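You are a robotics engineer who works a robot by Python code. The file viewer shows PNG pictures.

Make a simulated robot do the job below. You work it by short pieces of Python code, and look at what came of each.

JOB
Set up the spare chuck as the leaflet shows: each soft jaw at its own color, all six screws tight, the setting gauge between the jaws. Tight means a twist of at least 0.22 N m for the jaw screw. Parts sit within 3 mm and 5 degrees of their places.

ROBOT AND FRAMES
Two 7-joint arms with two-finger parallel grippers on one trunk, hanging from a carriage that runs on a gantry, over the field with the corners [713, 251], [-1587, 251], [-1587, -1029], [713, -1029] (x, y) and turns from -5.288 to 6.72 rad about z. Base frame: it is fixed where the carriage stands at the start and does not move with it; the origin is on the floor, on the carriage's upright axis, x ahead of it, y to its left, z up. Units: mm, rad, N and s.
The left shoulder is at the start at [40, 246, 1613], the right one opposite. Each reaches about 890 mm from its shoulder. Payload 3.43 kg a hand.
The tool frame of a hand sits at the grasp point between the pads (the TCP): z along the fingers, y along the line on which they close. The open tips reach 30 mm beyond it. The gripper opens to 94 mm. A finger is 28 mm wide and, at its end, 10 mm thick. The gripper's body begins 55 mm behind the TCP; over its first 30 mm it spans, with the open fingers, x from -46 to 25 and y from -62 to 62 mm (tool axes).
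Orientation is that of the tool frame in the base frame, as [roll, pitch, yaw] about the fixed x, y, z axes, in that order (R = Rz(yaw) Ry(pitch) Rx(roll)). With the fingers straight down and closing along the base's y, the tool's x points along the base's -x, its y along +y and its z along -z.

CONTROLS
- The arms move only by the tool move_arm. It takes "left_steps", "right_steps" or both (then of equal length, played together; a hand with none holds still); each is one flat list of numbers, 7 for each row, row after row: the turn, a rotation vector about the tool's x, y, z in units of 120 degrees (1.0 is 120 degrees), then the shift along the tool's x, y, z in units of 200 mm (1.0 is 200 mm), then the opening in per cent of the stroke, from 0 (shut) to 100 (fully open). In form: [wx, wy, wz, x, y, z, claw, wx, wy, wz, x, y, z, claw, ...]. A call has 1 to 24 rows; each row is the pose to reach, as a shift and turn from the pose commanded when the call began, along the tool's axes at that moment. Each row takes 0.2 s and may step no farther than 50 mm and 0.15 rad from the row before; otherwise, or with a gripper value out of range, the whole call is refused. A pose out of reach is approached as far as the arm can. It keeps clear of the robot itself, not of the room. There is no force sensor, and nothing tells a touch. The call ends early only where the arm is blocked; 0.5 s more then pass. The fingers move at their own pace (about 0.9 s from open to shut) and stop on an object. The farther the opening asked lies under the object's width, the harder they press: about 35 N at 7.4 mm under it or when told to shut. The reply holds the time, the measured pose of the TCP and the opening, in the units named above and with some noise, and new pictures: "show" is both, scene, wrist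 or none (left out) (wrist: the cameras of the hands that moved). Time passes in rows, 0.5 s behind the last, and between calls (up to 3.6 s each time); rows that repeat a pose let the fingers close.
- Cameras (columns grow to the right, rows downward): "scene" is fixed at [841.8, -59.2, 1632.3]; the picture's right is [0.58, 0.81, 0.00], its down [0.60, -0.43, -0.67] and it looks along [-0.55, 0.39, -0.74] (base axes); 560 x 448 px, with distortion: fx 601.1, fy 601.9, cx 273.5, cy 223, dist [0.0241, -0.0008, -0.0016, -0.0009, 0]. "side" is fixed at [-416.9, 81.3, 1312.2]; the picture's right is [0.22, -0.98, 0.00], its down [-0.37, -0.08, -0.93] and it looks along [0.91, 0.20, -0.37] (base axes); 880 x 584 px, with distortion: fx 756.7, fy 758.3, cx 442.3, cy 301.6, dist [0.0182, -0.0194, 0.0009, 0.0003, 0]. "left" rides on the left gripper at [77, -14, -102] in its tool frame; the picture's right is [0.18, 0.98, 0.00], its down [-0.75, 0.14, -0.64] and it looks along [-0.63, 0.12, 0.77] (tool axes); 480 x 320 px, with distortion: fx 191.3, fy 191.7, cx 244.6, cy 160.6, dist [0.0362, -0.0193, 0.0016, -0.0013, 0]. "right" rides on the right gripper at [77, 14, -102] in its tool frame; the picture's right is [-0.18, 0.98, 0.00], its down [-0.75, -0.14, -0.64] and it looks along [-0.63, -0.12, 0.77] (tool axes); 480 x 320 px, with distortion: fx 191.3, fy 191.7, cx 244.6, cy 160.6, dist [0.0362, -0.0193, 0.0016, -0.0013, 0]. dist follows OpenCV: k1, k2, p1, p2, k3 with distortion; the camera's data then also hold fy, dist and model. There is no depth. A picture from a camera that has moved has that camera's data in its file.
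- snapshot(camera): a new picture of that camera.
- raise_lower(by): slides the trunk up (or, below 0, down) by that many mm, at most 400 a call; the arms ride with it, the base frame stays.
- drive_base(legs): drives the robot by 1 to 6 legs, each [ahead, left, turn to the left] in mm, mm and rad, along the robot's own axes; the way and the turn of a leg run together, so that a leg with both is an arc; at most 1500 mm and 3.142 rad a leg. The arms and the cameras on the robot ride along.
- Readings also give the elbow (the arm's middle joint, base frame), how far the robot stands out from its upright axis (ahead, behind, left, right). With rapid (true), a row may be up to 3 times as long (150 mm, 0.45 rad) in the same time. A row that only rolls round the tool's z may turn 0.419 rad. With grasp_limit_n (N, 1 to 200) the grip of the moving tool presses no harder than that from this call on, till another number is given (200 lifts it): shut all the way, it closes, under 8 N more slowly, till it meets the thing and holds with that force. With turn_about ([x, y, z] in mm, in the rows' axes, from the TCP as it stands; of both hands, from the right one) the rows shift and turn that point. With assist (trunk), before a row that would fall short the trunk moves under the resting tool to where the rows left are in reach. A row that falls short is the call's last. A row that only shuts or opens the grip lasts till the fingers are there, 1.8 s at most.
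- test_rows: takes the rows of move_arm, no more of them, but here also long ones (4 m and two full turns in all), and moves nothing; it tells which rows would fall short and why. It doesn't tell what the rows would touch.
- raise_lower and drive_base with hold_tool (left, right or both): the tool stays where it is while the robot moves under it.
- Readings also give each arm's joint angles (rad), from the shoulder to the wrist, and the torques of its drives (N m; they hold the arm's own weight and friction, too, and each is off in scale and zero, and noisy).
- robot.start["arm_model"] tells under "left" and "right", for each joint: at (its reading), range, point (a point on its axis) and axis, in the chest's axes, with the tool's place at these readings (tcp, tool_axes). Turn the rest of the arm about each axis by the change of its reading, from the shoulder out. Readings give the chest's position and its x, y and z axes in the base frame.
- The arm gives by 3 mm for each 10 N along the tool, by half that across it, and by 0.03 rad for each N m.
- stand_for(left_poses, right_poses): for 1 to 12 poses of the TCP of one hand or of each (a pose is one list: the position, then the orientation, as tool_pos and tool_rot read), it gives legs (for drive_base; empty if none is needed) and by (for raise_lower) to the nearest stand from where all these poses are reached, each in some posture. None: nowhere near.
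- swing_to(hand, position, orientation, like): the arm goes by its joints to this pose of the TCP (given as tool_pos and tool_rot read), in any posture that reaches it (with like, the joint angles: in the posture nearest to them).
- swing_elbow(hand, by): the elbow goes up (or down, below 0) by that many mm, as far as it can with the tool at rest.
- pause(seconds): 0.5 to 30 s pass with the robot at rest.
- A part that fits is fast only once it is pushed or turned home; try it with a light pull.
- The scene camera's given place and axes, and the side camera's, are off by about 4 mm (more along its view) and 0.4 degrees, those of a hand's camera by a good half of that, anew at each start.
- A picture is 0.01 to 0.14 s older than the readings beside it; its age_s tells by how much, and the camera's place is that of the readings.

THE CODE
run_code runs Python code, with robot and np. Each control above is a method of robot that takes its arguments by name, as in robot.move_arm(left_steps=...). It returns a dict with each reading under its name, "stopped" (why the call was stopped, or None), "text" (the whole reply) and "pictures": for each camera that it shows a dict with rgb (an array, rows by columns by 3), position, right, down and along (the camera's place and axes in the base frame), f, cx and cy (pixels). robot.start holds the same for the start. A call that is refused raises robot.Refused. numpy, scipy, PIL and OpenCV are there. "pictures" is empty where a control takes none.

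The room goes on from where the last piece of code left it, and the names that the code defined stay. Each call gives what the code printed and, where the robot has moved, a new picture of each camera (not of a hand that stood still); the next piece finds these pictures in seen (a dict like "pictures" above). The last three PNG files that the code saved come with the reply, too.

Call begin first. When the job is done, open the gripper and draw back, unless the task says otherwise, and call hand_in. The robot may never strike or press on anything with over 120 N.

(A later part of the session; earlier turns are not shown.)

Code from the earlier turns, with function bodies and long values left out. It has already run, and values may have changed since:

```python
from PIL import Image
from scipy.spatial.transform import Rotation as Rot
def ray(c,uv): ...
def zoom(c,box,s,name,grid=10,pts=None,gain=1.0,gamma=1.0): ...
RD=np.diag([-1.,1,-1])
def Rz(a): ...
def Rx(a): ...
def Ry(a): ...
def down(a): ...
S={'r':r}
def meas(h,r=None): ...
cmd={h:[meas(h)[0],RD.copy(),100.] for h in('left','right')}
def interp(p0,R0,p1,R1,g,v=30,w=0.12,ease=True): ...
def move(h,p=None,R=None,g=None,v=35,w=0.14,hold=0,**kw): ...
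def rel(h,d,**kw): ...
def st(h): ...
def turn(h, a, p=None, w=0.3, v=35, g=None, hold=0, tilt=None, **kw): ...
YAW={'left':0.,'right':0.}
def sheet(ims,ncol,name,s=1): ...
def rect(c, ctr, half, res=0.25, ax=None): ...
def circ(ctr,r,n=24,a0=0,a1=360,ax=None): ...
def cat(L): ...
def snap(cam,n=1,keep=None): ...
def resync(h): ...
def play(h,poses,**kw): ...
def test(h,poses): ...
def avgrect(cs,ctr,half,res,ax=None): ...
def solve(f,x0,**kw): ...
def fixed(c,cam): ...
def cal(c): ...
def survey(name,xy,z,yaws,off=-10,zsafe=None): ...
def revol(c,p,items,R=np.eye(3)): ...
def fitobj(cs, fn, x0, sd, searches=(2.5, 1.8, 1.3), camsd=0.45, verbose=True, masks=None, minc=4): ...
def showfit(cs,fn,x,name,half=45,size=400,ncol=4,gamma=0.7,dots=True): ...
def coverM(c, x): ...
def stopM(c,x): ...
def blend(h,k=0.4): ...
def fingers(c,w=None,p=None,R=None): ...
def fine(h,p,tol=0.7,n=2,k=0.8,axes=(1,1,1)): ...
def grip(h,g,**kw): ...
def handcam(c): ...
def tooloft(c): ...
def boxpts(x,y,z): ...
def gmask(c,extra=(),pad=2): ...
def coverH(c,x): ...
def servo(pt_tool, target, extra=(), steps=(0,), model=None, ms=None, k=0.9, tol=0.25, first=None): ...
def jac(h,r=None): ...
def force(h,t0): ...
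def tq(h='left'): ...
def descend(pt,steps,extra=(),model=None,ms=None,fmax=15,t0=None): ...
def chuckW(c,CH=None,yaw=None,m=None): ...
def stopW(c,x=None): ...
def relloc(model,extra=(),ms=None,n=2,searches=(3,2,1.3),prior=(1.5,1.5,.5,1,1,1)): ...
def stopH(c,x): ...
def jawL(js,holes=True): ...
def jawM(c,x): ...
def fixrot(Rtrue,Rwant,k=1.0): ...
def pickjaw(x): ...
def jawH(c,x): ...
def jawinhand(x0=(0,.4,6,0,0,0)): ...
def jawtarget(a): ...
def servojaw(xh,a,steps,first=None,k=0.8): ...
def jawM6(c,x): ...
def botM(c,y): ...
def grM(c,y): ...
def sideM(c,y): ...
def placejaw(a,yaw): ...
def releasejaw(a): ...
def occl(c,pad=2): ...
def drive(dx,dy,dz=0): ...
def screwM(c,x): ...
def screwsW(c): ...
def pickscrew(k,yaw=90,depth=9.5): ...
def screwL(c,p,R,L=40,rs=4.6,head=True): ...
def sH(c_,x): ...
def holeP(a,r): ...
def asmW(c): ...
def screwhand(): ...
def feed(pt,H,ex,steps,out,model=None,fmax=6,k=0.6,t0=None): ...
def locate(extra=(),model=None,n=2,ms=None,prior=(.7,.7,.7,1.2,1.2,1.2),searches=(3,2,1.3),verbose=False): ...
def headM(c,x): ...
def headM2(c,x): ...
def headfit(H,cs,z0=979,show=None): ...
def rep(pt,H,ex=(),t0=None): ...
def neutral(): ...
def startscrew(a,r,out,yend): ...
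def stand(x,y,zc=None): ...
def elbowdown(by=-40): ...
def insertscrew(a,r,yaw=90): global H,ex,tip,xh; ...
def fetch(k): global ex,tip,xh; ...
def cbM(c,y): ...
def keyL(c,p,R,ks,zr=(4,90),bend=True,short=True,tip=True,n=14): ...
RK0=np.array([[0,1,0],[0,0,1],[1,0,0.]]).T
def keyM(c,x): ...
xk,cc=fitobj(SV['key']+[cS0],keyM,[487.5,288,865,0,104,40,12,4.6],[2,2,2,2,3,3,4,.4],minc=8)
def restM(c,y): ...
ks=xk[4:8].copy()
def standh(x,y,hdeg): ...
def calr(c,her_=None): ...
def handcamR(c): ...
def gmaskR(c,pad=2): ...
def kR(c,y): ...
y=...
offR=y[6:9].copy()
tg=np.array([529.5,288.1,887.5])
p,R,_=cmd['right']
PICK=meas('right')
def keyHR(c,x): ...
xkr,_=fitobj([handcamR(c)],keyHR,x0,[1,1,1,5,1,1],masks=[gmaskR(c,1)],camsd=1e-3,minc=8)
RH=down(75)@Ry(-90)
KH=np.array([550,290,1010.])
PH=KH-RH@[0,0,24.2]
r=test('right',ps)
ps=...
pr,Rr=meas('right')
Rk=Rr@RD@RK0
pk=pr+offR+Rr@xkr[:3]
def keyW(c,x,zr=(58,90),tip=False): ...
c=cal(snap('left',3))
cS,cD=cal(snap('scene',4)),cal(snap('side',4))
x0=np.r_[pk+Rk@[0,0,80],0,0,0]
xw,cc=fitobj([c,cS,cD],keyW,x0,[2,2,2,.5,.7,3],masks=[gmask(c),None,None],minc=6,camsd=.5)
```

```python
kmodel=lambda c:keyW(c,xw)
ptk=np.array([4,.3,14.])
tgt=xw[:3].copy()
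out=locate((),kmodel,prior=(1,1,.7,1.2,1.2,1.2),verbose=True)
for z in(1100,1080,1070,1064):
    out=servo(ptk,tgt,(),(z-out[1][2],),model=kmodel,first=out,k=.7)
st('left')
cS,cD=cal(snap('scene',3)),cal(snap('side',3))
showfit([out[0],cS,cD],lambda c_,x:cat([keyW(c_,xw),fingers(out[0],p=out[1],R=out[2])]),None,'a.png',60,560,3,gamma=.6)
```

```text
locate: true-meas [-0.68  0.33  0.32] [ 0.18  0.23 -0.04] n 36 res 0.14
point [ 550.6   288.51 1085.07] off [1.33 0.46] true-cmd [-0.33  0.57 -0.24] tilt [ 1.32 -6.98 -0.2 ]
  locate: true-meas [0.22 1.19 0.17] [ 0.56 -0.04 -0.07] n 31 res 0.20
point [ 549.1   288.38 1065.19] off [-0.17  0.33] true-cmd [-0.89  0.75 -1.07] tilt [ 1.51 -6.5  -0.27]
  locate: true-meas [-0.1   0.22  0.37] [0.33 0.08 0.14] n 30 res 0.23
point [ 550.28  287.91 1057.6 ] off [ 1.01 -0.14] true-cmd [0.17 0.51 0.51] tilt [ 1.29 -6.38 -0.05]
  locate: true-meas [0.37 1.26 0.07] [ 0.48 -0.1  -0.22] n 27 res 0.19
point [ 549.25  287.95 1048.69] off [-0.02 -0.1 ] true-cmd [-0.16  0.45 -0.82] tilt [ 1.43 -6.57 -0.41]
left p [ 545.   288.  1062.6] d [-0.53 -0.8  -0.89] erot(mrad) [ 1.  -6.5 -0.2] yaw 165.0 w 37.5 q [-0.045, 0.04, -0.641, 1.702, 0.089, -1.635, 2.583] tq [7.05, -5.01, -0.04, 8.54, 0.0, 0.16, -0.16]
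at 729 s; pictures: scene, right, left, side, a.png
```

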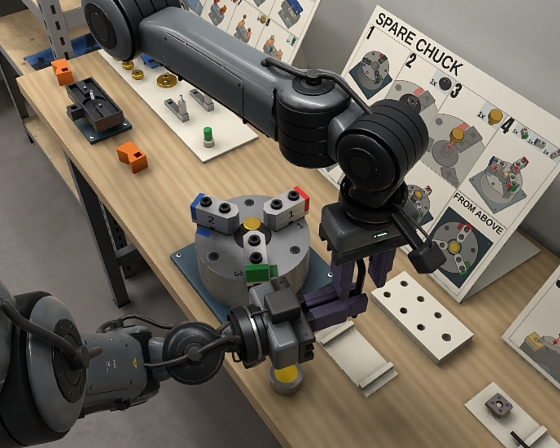

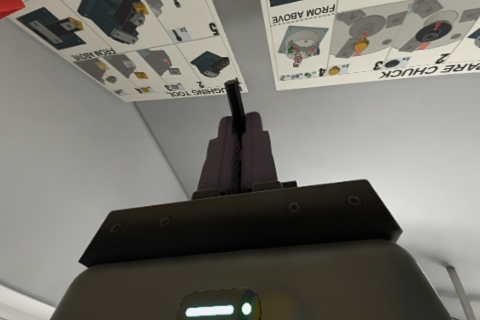

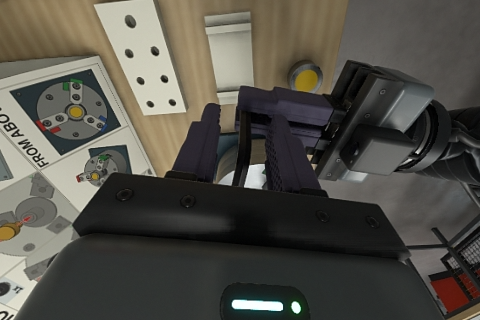

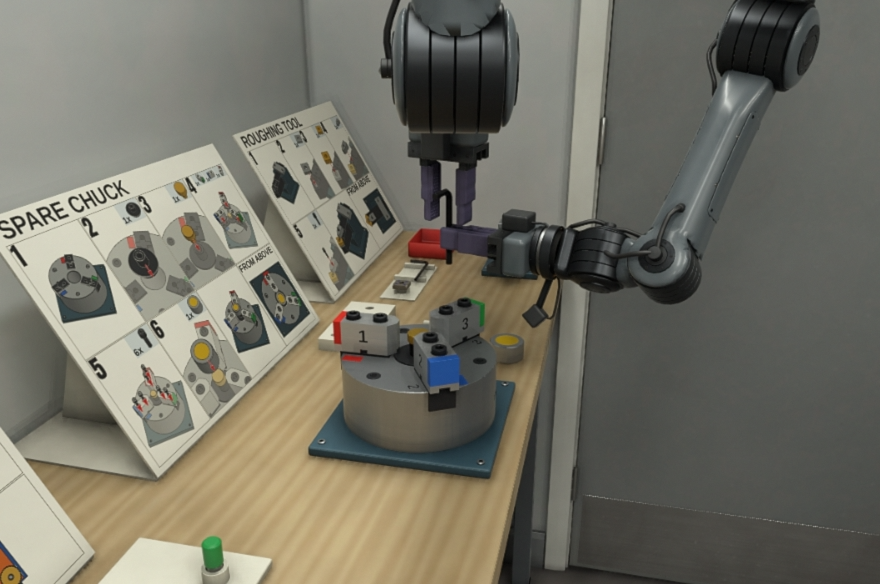

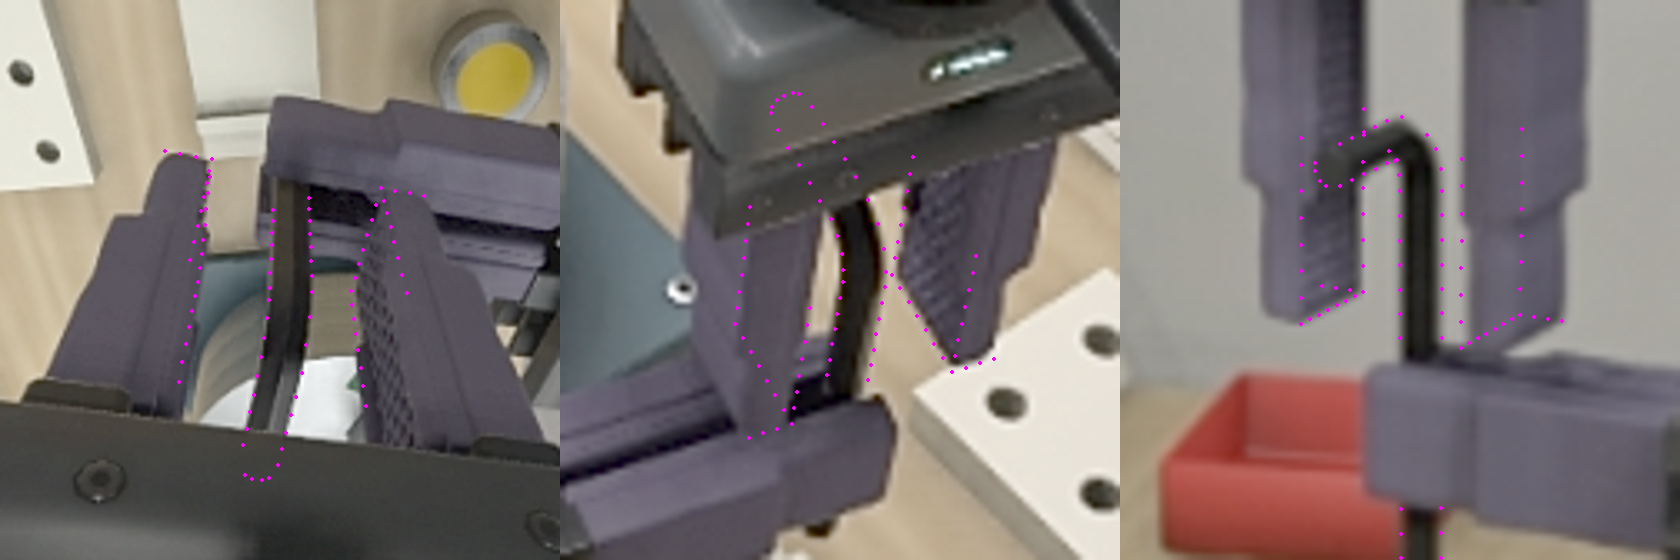

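```python
p,R,_=cmd['left'];play('left',[(p,R,g) for g in(32,25,19,15,12,10,8,6,3,0,0,0,0)]);st('left');st('right')
assert 4<S['r']['left_gripper_width']<10
HAND={'left':meas('left'),'right':meas('right'),'qL':S['r']['left_joint angles'],'qR':S['r']['right_joint angles']}
p,R,_=cmd['right'];play('right',[(p,R,g) for g in(8,14,22,32,40,40,40)]);st('right')
move('right',cmd['right'][0]-RH[:,2]*70,v=15);st('right');st('left')
c=cal(snap('left',3));cS,cD=cal(snap('scene',4)),cal(snap('side',4))
showfit([c,cS,cD],lambda c_,x:keyL(c_,xw[:3]-Rot.from_rotvec(np.radians(xw[3:6])).as_matrix()@Rk@[0,0,80],Rot.from_rotvec(np.radians(xw[3:6])).as_matrix()@Rk,ks),None,'a.png',70,560,3,gamma=.6)
```

```text
left p [ 544.9  288.  1062.5] d [-0.63 -0.8  -0.99] erot(mrad) [ 1.  -6.5 -0.2] yaw 165.0 w 11.3 q [-0.047, 0.04, -0.641, 1.702, 0.089, -1.635, 2.583] tq [7.61, -5.12, -0.4, 8.51, -0.06, 0.07, -0.11]
right p [ 543.6  266.  1010.6] d [-0.14 -0.62  0.6 ] erot(mrad) [-0.7 -1.6  3. ] yaw 75.3 w 7.7 q [0.15, 0.068, -1.806, 0.719, 1.335, 0.106, 0.951] tq [3.62, -4.53, 0.66, 4.0, 1.81, 0.67, 0.08]
Traceback (most recent call last):
  File "code77", line 3, in <module>
    assert 4<S['r']['left_gripper_width']<10
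           ^^^^^^^^^^^^^^^^^^^^^^^^^^^^^^^^^
AssertionError
at 732 s; pictures: scene, left, side
```

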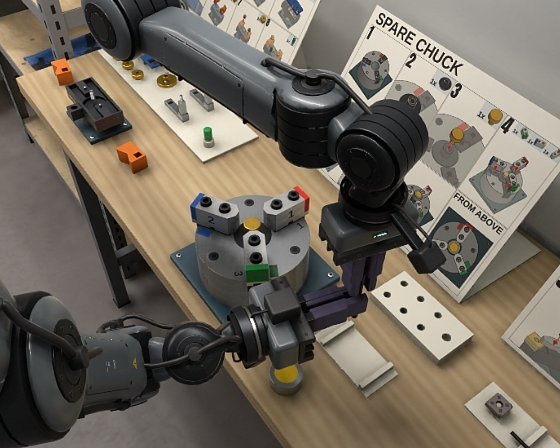

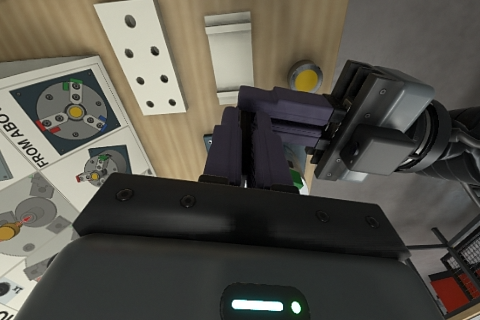

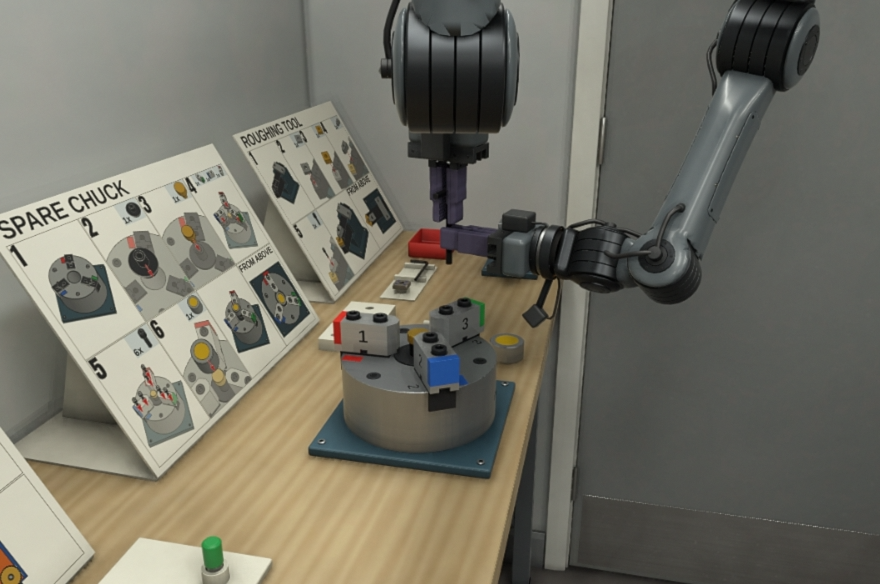

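```python
r=robot.pause(seconds=1.0);S['r']=r;print(r['left_gripper_width'])
c=cal(snap('left',4));cS,cD=cal(snap('scene',6)),cal(snap('side',6))
a=zoom(cD,(415,150,485,270),8,None,10,gamma=.6);b=zoom(c,(200,85,290,195),8.7,None,10,gamma=.5)
M=Image.new('RGB',(a.width+b.width,960));M.paste(a,(0,0));M.paste(b,(a.width,0));M.save('a.png')
zoom(cS,(325,235,400,320),10,'b.png',10,gamma=.55)
```

```text
11.3
at 733 s; pictures: scene, side, a.png, b.png
```

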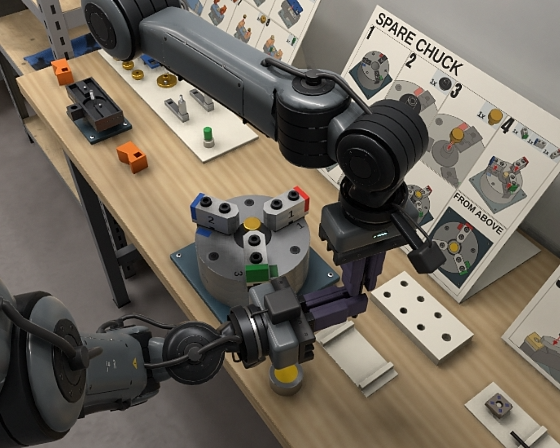

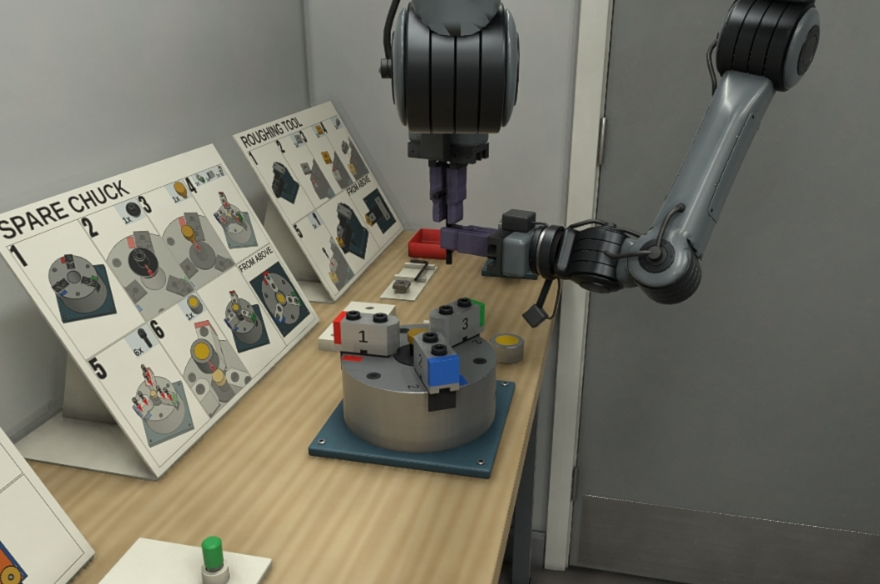

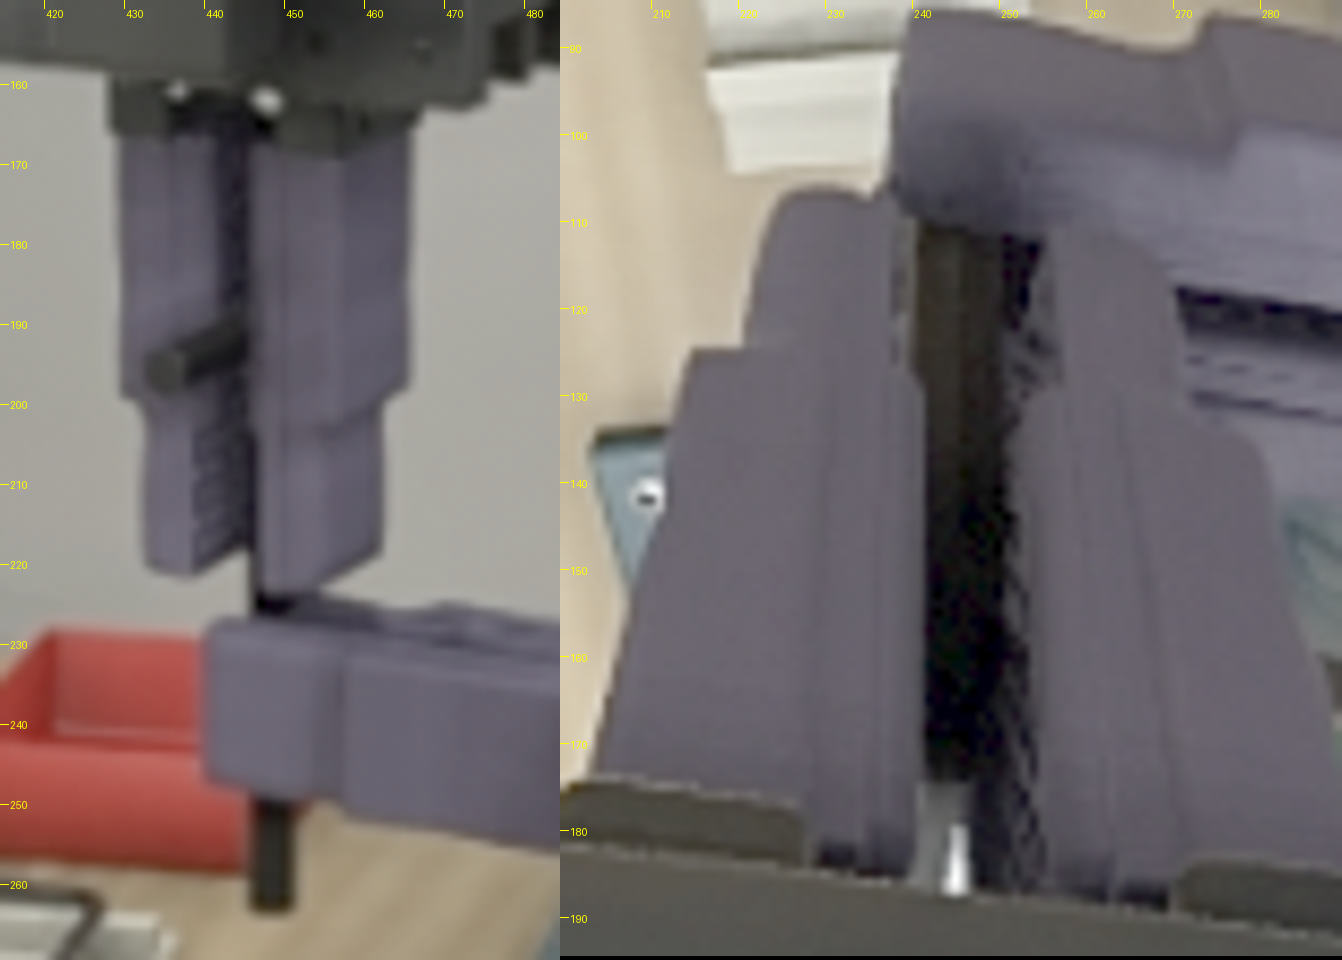

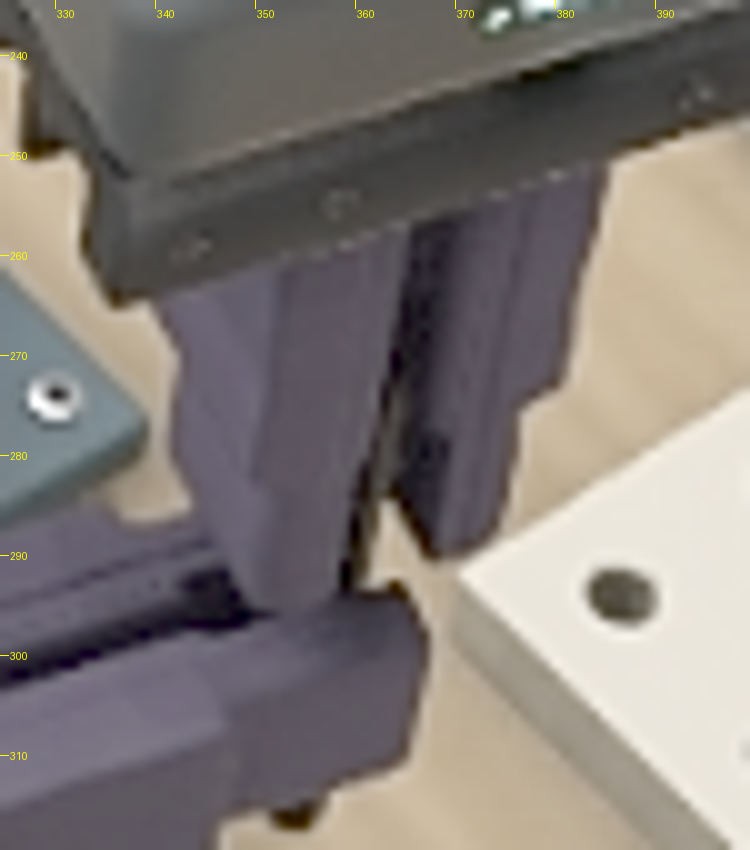

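```python
hc=handcam(c)
for uv in[(238.5,126),(241,129.5),(256,129),(251,135),(238,107),(255,111)]:
    d=ray(hc,uv)[0];X=hc['position']+d*(13-hc['position'][0])/d[0];print(uv,X)
grip('left',35)
ptk=np.array([8,.3,40.5])
out=locate((),kmodel,prior=(1,1,.7,1.2,1.2,1.2),verbose=True)
for z in(1080,1093,1090.2):
    out=servo(ptk,tgt,(),(z-out[1][2],),model=kmodel,first=out,k=.7)
st('left')
cS,cD=cal(snap('scene',3)),cal(snap('side',3))
showfit([out[0],cS,cD],lambda c_,x:cat([keyW(c_,xw),fingers(out[0],p=out[1],R=out[2])]),None,'a.png',60,560,3,gamma=.6)
```

```text
(238.5, 126) [13.   -5.46  5.29]
(241, 129.5) [13.   -3.83  1.54]
(256, 129) [13.    5.78  5.03]
(251, 135) [13.    2.3  -2.97]
(238, 107) [13.   -6.39 32.63]
(255, 111) [13.    6.33 30.81]
  locate: true-meas [0.87 1.4  0.09] [ 0.34 -0.13 -0.13] n 26 res 0.19
point [ 550.71  287.42 1040.41] off [ 1.44 -0.64] true-cmd [ 0.36  0.24 -0.14] tilt [ 1.58 -6.54 -0.48]
point [ 549.56  288.88 1052.13] off [0.29 0.82] true-cmd [ 0.21  1.28 -0.57] tilt [ 0.91 -6.6  -0.47]
point [ 549.24  288.25 1049.46] off [-0.03  0.2 ] true-cmd [ 0.09  1.22 -0.85] tilt [ 1.12 -6.7  -0.68]
left p [ 540.6  289.7 1089.9] d [-0.63  0.35 -0.87] erot(mrad) [ 1.  -6.5 -0.2] yaw 165.0 w 33.4 q [-0.051, 0.054, -0.644, 1.787, 0.099, -1.71, 2.578] tq [7.05, -4.74, -0.2, 8.82, 0.03, 0.15, -0.1]
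at 737 s; pictures: scene, left, side, a.png
```

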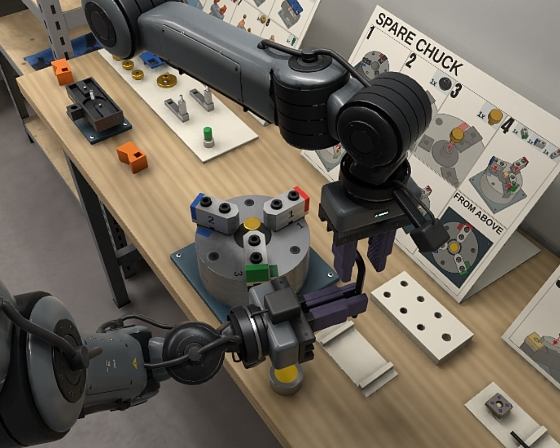

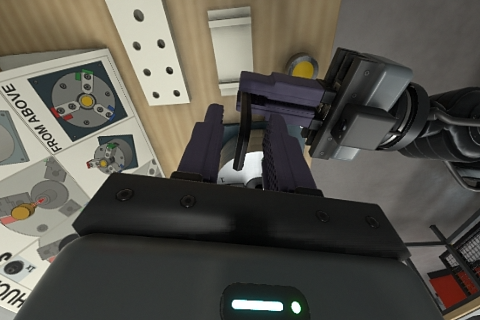

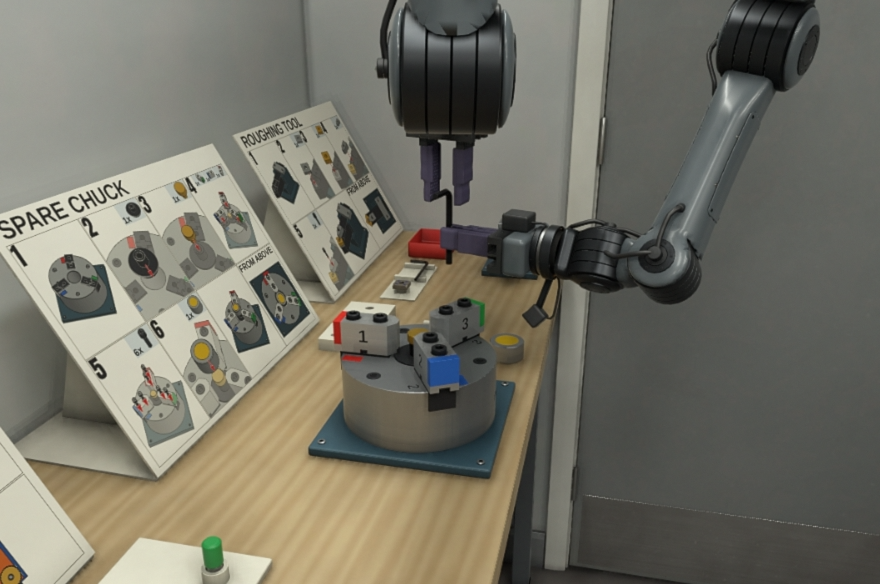

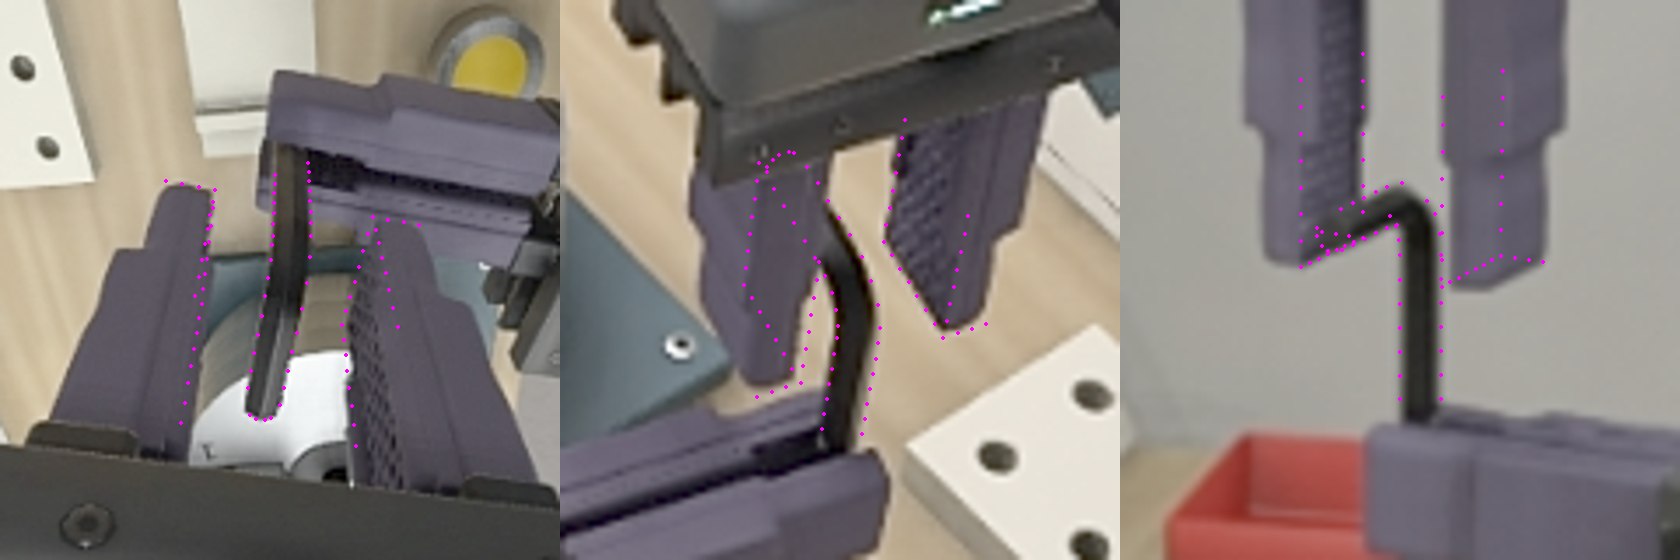

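```python
out=servo(ptk,tgt,(),(1085.8-out[1][2],),model=kmodel,first=out,k=.7)
p,R,_=cmd['left'];play('left',[(p,R,g) for g in(28,22,17,14,12,10,8,6,3,0,0,0,0)]);st('left');st('right')
assert 4<S['r']['left_gripper_width']<9
HAND={'left':meas('left'),'right':meas('right'),'qL':S['r']['left_joint angles'],'qR':S['r']['right_joint angles']}
p,R,_=cmd['right'];play('right',[(p,R,g) for g in(8,14,22,32,40,40,40)]);st('right')
move('right',cmd['right'][0]-RH[:,2]*70,v=15);st('right');st('left')
c=cal(snap('left',3));cS,cD=cal(snap('scene',4)),cal(snap('side',4))
showfit([c,cS,cD],lambda c_,x:keyL(c_,xw[:3]-Rot.from_rotvec(np.radians(xw[3:6])).as_matrix()@Rk@[0,0,80],Rot.from_rotvec(np.radians(xw[3:6])).as_matrix()@Rk,ks),None,'a.png',70,560,3,gamma=.6)
```

```text
point [ 548.84  287.72 1045.29] off [-0.43 -0.33] true-cmd [-0.23  0.8  -0.9 ] tilt [ 1.92 -4.9  -0.57]
left p [ 540.2  290.  1085.6] d [-1.03  0.79 -1.05] erot(mrad) [ 2.9 -7.  -0.2] yaw 165.0 w 7.6 q [-0.051, 0.056, -0.648, 1.778, 0.101, -1.7, 2.578] tq [7.51, -4.75, -0.36, 8.51, -0.04, 0.01, -0.12]
right p [ 543.6  265.9 1010.6] d [-0.14 -0.72  0.6 ] erot(mrad) [-2.1 -4.3  0. ] yaw 75.3 w 7.7 q [0.15, 0.068, -1.806, 0.719, 1.335, 0.106, 0.951] tq [4.16, -4.4, 0.69, 3.31, 1.76, 0.66, 0.05]
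right p [ 543.6  265.9 1010.6] d [-0.14 -0.72  0.6 ] erot(mrad) [-1.2 -2.5  0. ] yaw 75.2 w 37.8 q [0.15, 0.068, -1.806, 0.719, 1.335, 0.106, 0.951] tq [4.07, -4.56, 0.86, 3.91, 1.69, 0.62, 0.02]
right p [ 525.5  198.1 1010. ] d [-0.12 -0.91  0.  ] erot(mrad) [-2.2 -4.2  0. ] yaw 75.3 w 37.8 q [-0.045, 0.195, -1.548, 0.93, 1.26, 0.377, 0.763] tq [0.76, -3.63, -0.15, 4.64, 1.48, 0.85, 0.06]
left p [ 540.3  289.9 1085.6] d [-0.93  0.69 -1.05] erot(mrad) [ 1.  -6.5 -0.2] yaw 165.0 w 7.6 q [-0.052, 0.054, -0.646, 1.777, 0.101, -1.698, 2.576] tq [7.71, -4.76, -0.17, 8.7, -0.02, 0.09, -0.12]
at 752 s; pictures: scene, right, left, side, a.png
```

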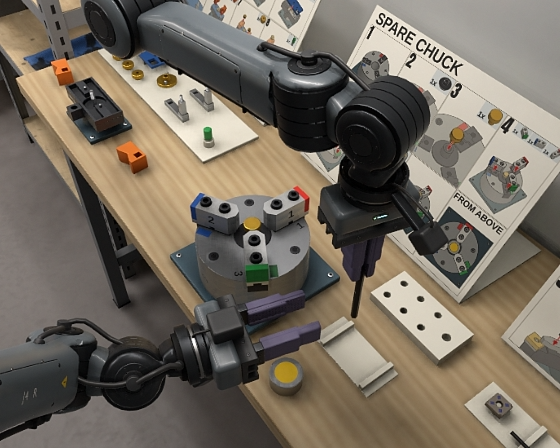

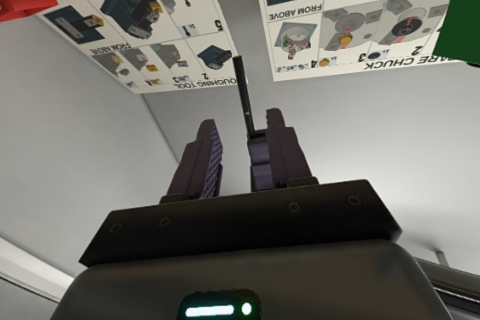

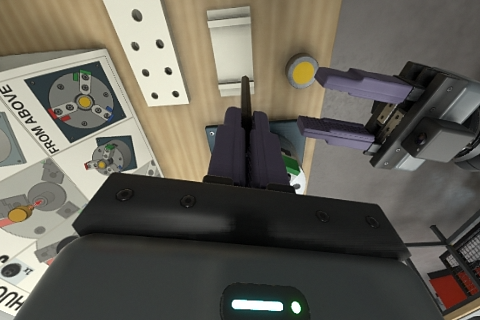

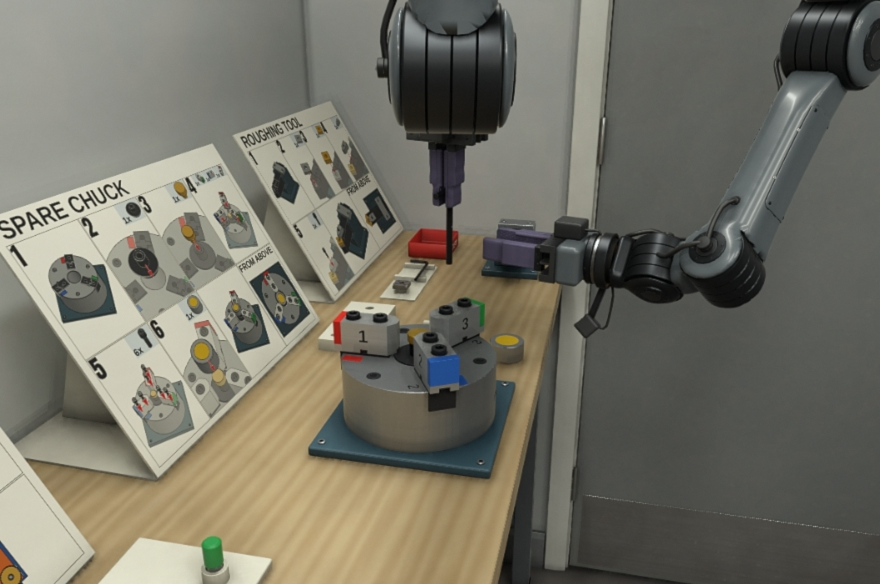

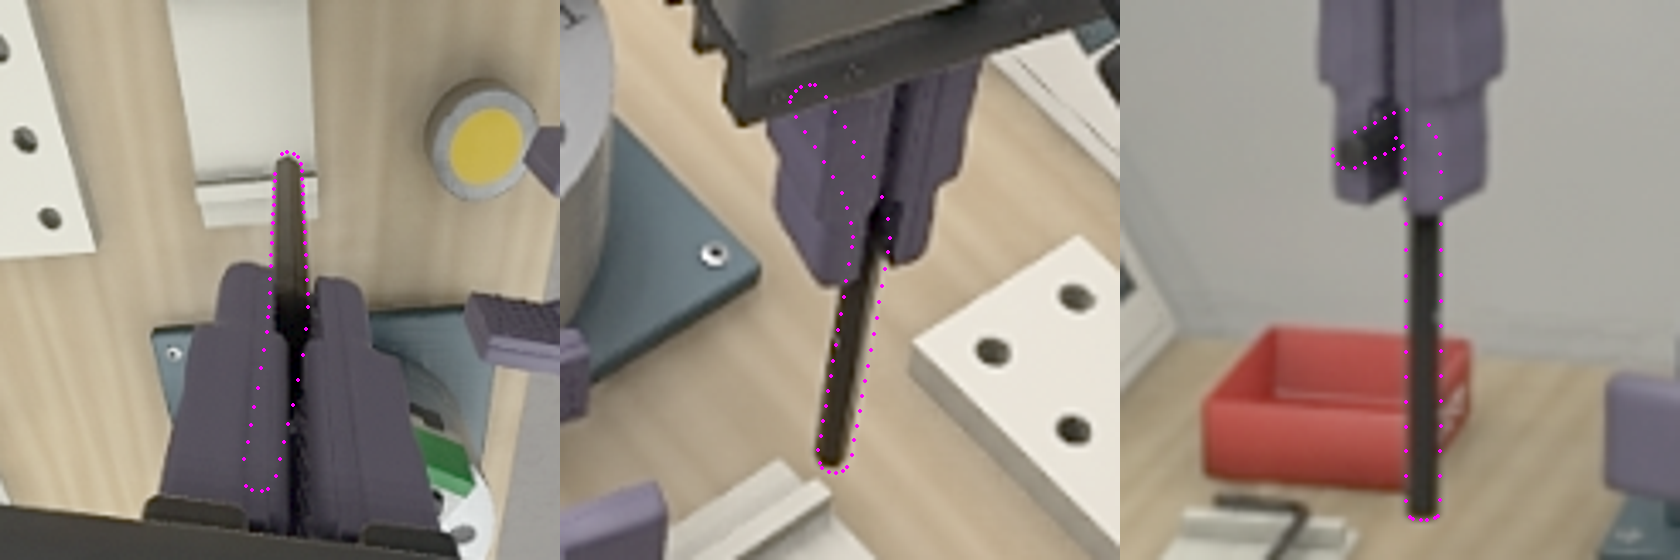

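```python
move('right',[530,110,1060],v=25);move('right',[640,20,1060],down(50)@Ry(-20),v=30);st('right');YAW['right']=50.
standh(326,-100,np.degrees(S['r']['robot x, y, heading'][2]));drive(0,0,22);resync('left');resync('right')
move('left',[470,300,1110],down(165));blend('left',.5)
KV=[]
for a in(165,75,-15,-105):
    turn('left',a,np.array([470,300,1110.]),hold=1);st('left')
    KV.append((cal(snap('left',3)),cal(snap('scene',3)),cal(snap('side',4))))
RKT=np.array([[-1,0,0],[0,1,0],[0,0,-1.]])
def keyT(x):  # tip and axes in the tool frame
    return x[:3],Rot.from_rotvec(np.radians(x[3:6])).as_matrix()@RKT
def keyinT(c,x):
    p,R=keyT(x);tp,tR=c['ltp'],c['ltR']
    return keyL(c,tp+tR@p,tR@R,ks,zr=(3,78 if c['cam']!='scene' else 55),bend=False,short=False,n=12)
cs=[]
for tr in KV:
    for c in tr: c['ltp'],c['ltR']=tr[0]['tp'],tr[0]['tR']
    cs+=list(tr[1:])
hcs=[]
for tr in KV:
    h=handcam(tr[0]);h['ltp']=np.zeros(3);h['ltR']=np.eye(3);hcs.append(h)
xt,cc=fitobj(cs,keyinT,[8,.3,116,0,0,0],[2,2,2,2,2,.1],masks=[None]*8,minc=8,camsd=.7)
showfit(cc,keyinT,xt,'a.png',55,400,4,gamma=.6)
```

```text
right p [ 639.2   20.4 1059.8] d [-0.8  0.4 -0.2] erot(mrad) [ 4.2 -4.2 -2.3] yaw 49.9 w 37.8 q [-0.199, 1.007, -1.136, 2.187, 0.36, -1.059, 1.0] tq [0.69, 7.38, 1.98, 7.83, 0.31, 0.26, 0.04]
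[327.5, -102.4, 0.847] [323.9, -103.0, 1598.9]
[327.4, -102.9, 0.847] [325.6, -102.0, 1619.5] [-775.0, 6.0]
left p [ 469.3  300.3 1110.3] d [-0.7  0.3  0.3] erot(mrad) [ 3.6  0.6 -1.6] yaw 164.9 w 7.6 q [-0.065, 0.03, -0.265, 1.784, 0.068, -1.712, 2.231] tq [8.6, -1.42, -0.15, 8.56, 0.02, 0.14, -0.12]
left p [ 469.1  300.2 1109.9] d [-0.9  0.2 -0.1] erot(mrad) [-1.3 -3.1  2.2] yaw 75.1 w 7.6 q [-0.056, -0.091, -0.033, 1.747, -0.635, -1.721, 1.122] tq [8.65, -2.88, -1.1, 8.44, 0.04, 0.02, -0.09]
left p [ 469.   299.7 1108.7] d [-1.  -0.3 -1.3] erot(mrad) [ 0.8  0.3 -0.2] yaw -15.0 w 7.6 q [-0.068, -0.049, -0.112, 1.765, -0.408, -1.712, -0.599] tq [8.32, -1.75, -0.58, 8.35, 0.05, 0.1, -0.1]
left p [ 469.4  300.1 1109.4] d [-0.6  0.1 -0.6] erot(mrad) [-0.7 -0.6  1.6] yaw -104.9 w 7.6 q [-0.005, -0.173, 0.098, 1.693, -1.047, -1.77, -1.74] tq [9.62, -3.52, -1.47, 7.91, 0.0, -0.01, -0.19]
fit [  7.37  -0.2  115.67   0.15  -0.08   0.  ] +- [0.32 0.32 0.33 0.16 0.17 0.1 ] res 0.10 n [30, 30, 28, 28, 30, 30, 28, 28]
at 769 s; pictures: scene, right, left, side, a.png
```

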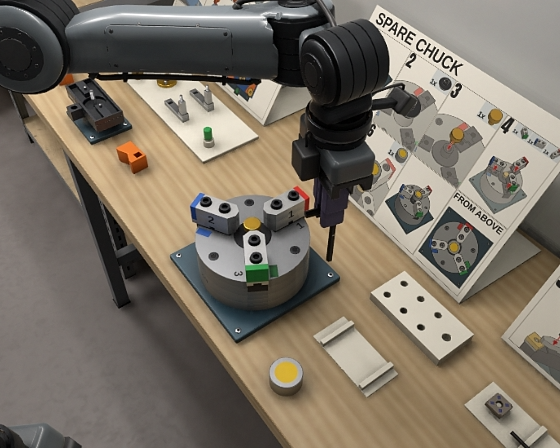

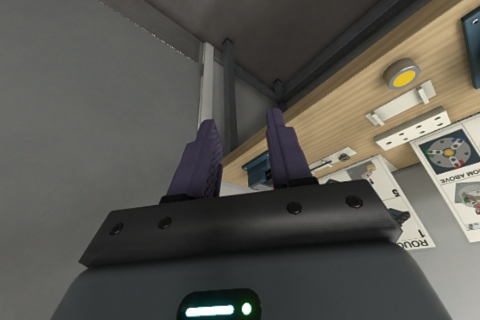

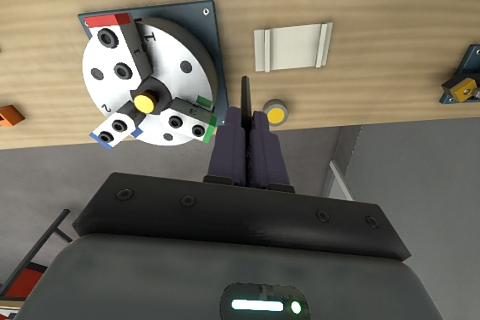

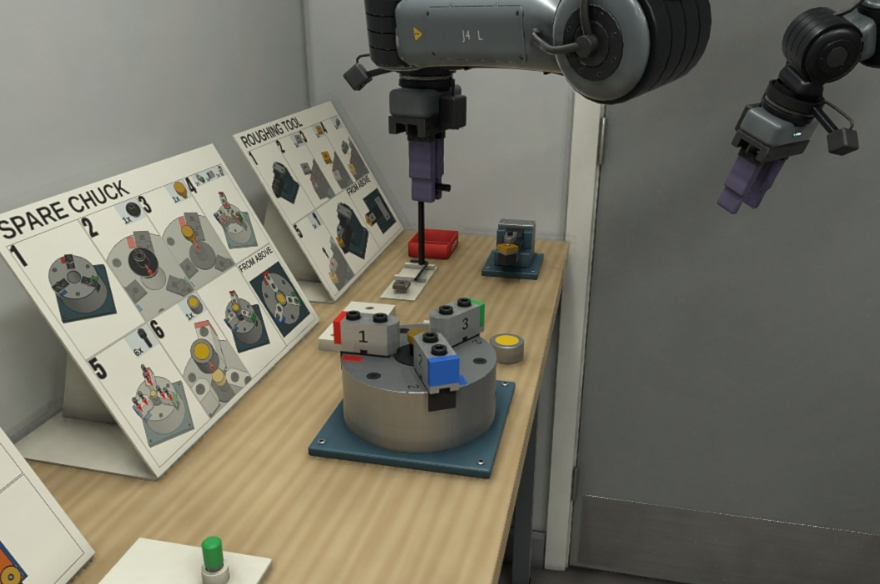

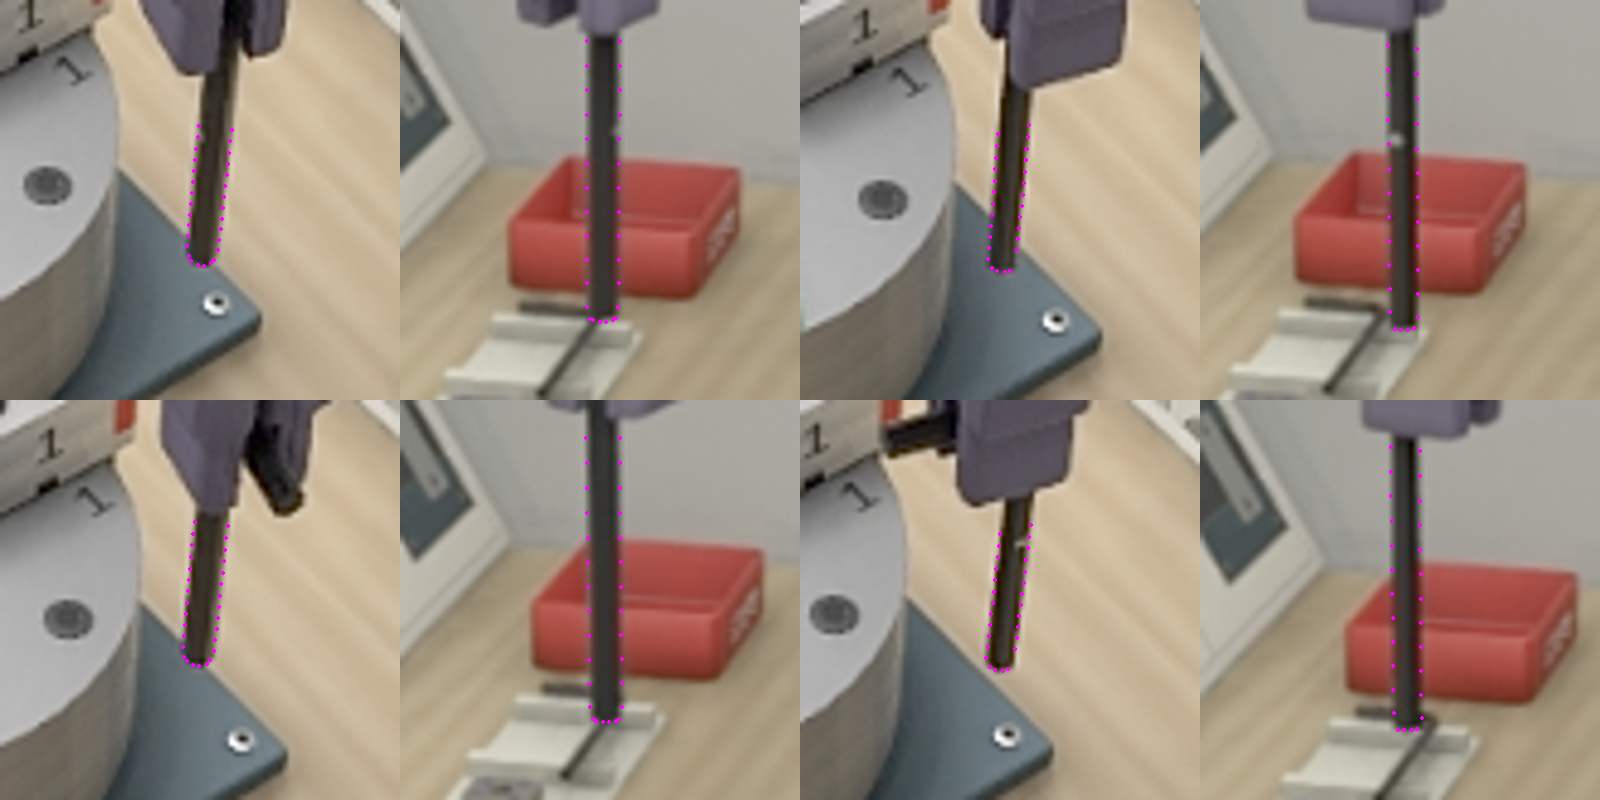

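```python
def keyhand(c,x0,sd=(1,.5,.15,.25,.25,.01),verbose=True):
    h=handcam(c);h['ltp']=np.zeros(3);h['ltR']=np.eye(3)
    return fitobj([h],keyinT,x0,sd,masks=[gmask(c,pad=1)],camsd=1e-3,minc=6,verbose=verbose,searches=(2,1.3))[0]
XT=np.array([keyhand(tr[0],xt) for tr in KV]);xtip=XT.mean(0);print(xtip)
KT=xtip[:3].copy();KEX=[np.vstack([circ([8,0,25],5.5,8)[0],circ(KT,5.5,8)[0]])]
def kpose(H,z,a):
    R=down(a);return np.r_[H[:2],z]-R@KT,R
BIAS=np.zeros(3)
def kturn(H,z0,z1,a1,w=0.135,hold=0,ease=False):
    a0=YAW['left'];n=int(max(1,np.ceil(abs(np.radians(a1-a0))/w*(1.5 if ease else 1))));ps=[]
    R0=cmd['left'][1];c0=cmd['left'][0]+R0@KT;c1=np.r_[H[:2],z1]
    for i in range(1,n+1):
        s=i/n
        if ease: s=s*s*(3-2*s)
        R=Rz((a1-a0)*s)@R0;ps.append((c0+(c1-c0)*s-R@KT,R,0))
    ps+=[ps[-1]]*hold
    for i in range(0,len(ps),18):
        play('left',ps[i:i+18]);YAW['left']=a0+(a1-a0)*min(1,(i+18)/n) if not ease else YAW['left']
    YAW['left']=a1
def ctip(): return cmd['left'][0]+cmd['left'][1]@KT
H=holeP(330,77)
move('left',*kpose(H,992,-105));st('left')
HV=[]
for a in(-60,0,60,120,170,210):
    kturn(H,0,992,a,hold=1);st('left');out=locate(KEX,asmW,n=4);HV.append(out[0])
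ims=[]
for key in [(330,77),(330,45),(90,77),(90,45),(210,77),(210,45)]:
    acc=0;wt=0
    for c in HV:
        cc=dict(c,rgb=np.dstack([c['rgb'],np.where(gmask(c,KEX),0,255).astype(np.uint8)]))
        im=rect(cc,np.r_[holeP(*key)[:2],978.85],11,0.08)[0].astype(float);w=(im[...,3]>250).all();acc=acc+w*im[...,:3];wt+=w
    ims.append(np.clip(acc/max(wt,1)*3,0,255).astype(np.uint8));print(key,wt)
sheet(ims,6,'a.png')
```

```text
fit [  7.95   0.57 115.67   0.28  -0.07   0.  ] +- [0.33 0.19 0.15 0.2  0.25 0.01] res 0.20 n [24]
fit [  8.23   0.11 115.67   0.11  -0.05   0.  ] +- [0.24 0.15 0.15 0.17 0.24 0.01] res 0.07 n [26]
fit [  8.26  -0.02 115.67   0.16  -0.08   0.  ] +- [0.23 0.14 0.15 0.16 0.24 0.01] res 0.03 n [26]
fit [  8.23  -0.09 115.67   0.18  -0.1    0.  ] +- [0.24 0.14 0.15 0.16 0.24 0.01] res 0.05 n [26]
[  8.17   0.14 115.67   0.18  -0.08   0.  ]
left p [ 398.   232.3 1107.2] d [ 0.98  2.64 -0.47] erot(mrad) [0.2 0.6 3. ] yaw -104.8 w 7.6 q [-0.298, -0.18, 0.096, 1.967, -1.077, -1.735, -1.752] tq [4.85, -3.24, -1.44, 7.67, 0.01, -0.01, -0.18]
left p [ 403.1  231.  1107. ] d [-0.13  0.63 -0.67] erot(mrad) [-3.5  2.1  4.6] yaw -59.7 w 7.6 q [-0.321, -0.093, -0.019, 1.983, -0.785, -1.705, -1.121] tq [4.65, -2.19, -1.19, 8.04, -0.03, 0.1, -0.19]
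left p [ 408.   238.7 1108.4] d [0.56 1.33 0.73] erot(mrad) [-6.6 -1.  -1.6] yaw -0.1 w 7.6 q [-0.323, -0.003, -0.143, 1.993, -0.379, -1.686, -0.337] tq [4.71, -1.04, -0.93, 8.29, -0.14, 0.1, -0.18]
left p [ 403.6  245.4 1107.2] d [ 0.12  0.89 -0.47] erot(mrad) [-0.1  1.9  1.4] yaw 60.1 w 7.6 q [-0.314, 0.094, -0.269, 2.0, 0.038, -1.674, 0.449] tq [4.08, -0.77, 0.04, 8.5, -0.05, 0.14, -0.19]
left p [ 396.6  244.7 1108.5] d [1.29 0.05 0.83] erot(mrad) [-0.9 -2.4 -2.8] yaw 119.8 w 7.6 q [-0.293, 0.176, -0.393, 2.007, 0.45, -1.679, 1.222] tq [4.75, 0.22, 0.29, 8.21, -0.12, 0.05, -0.15]
left p [ 390.4  239.4 1106.4] d [-0.85  0.33 -1.27] erot(mrad) [-2.7  5.5  0.5] yaw 170.0 w 7.6 q [-0.239, 0.255, -0.532, 1.995, 0.787, -1.702, 1.915] tq [4.28, -0.15, 1.14, 8.22, -0.13, 0.14, -0.17]
left p [ 391.6  234.  1107.2] d [-0.53  0.45 -0.47] erot(mrad) [ 1.1  5.3 -0.6] yaw -150.0 w 7.6 q [-0.171, 0.318, -0.667, 1.979, 1.031, -1.73, 2.508] tq [4.8, 0.15, 1.66, 8.16, -0.12, 0.11, -0.18]
(330, 77) 0
(330, 45) 4
(90, 77) 4
(90, 45) 4
(210, 77) 3
(210, 45) 3
at 782 s; pictures: scene, left, side, a.png
```

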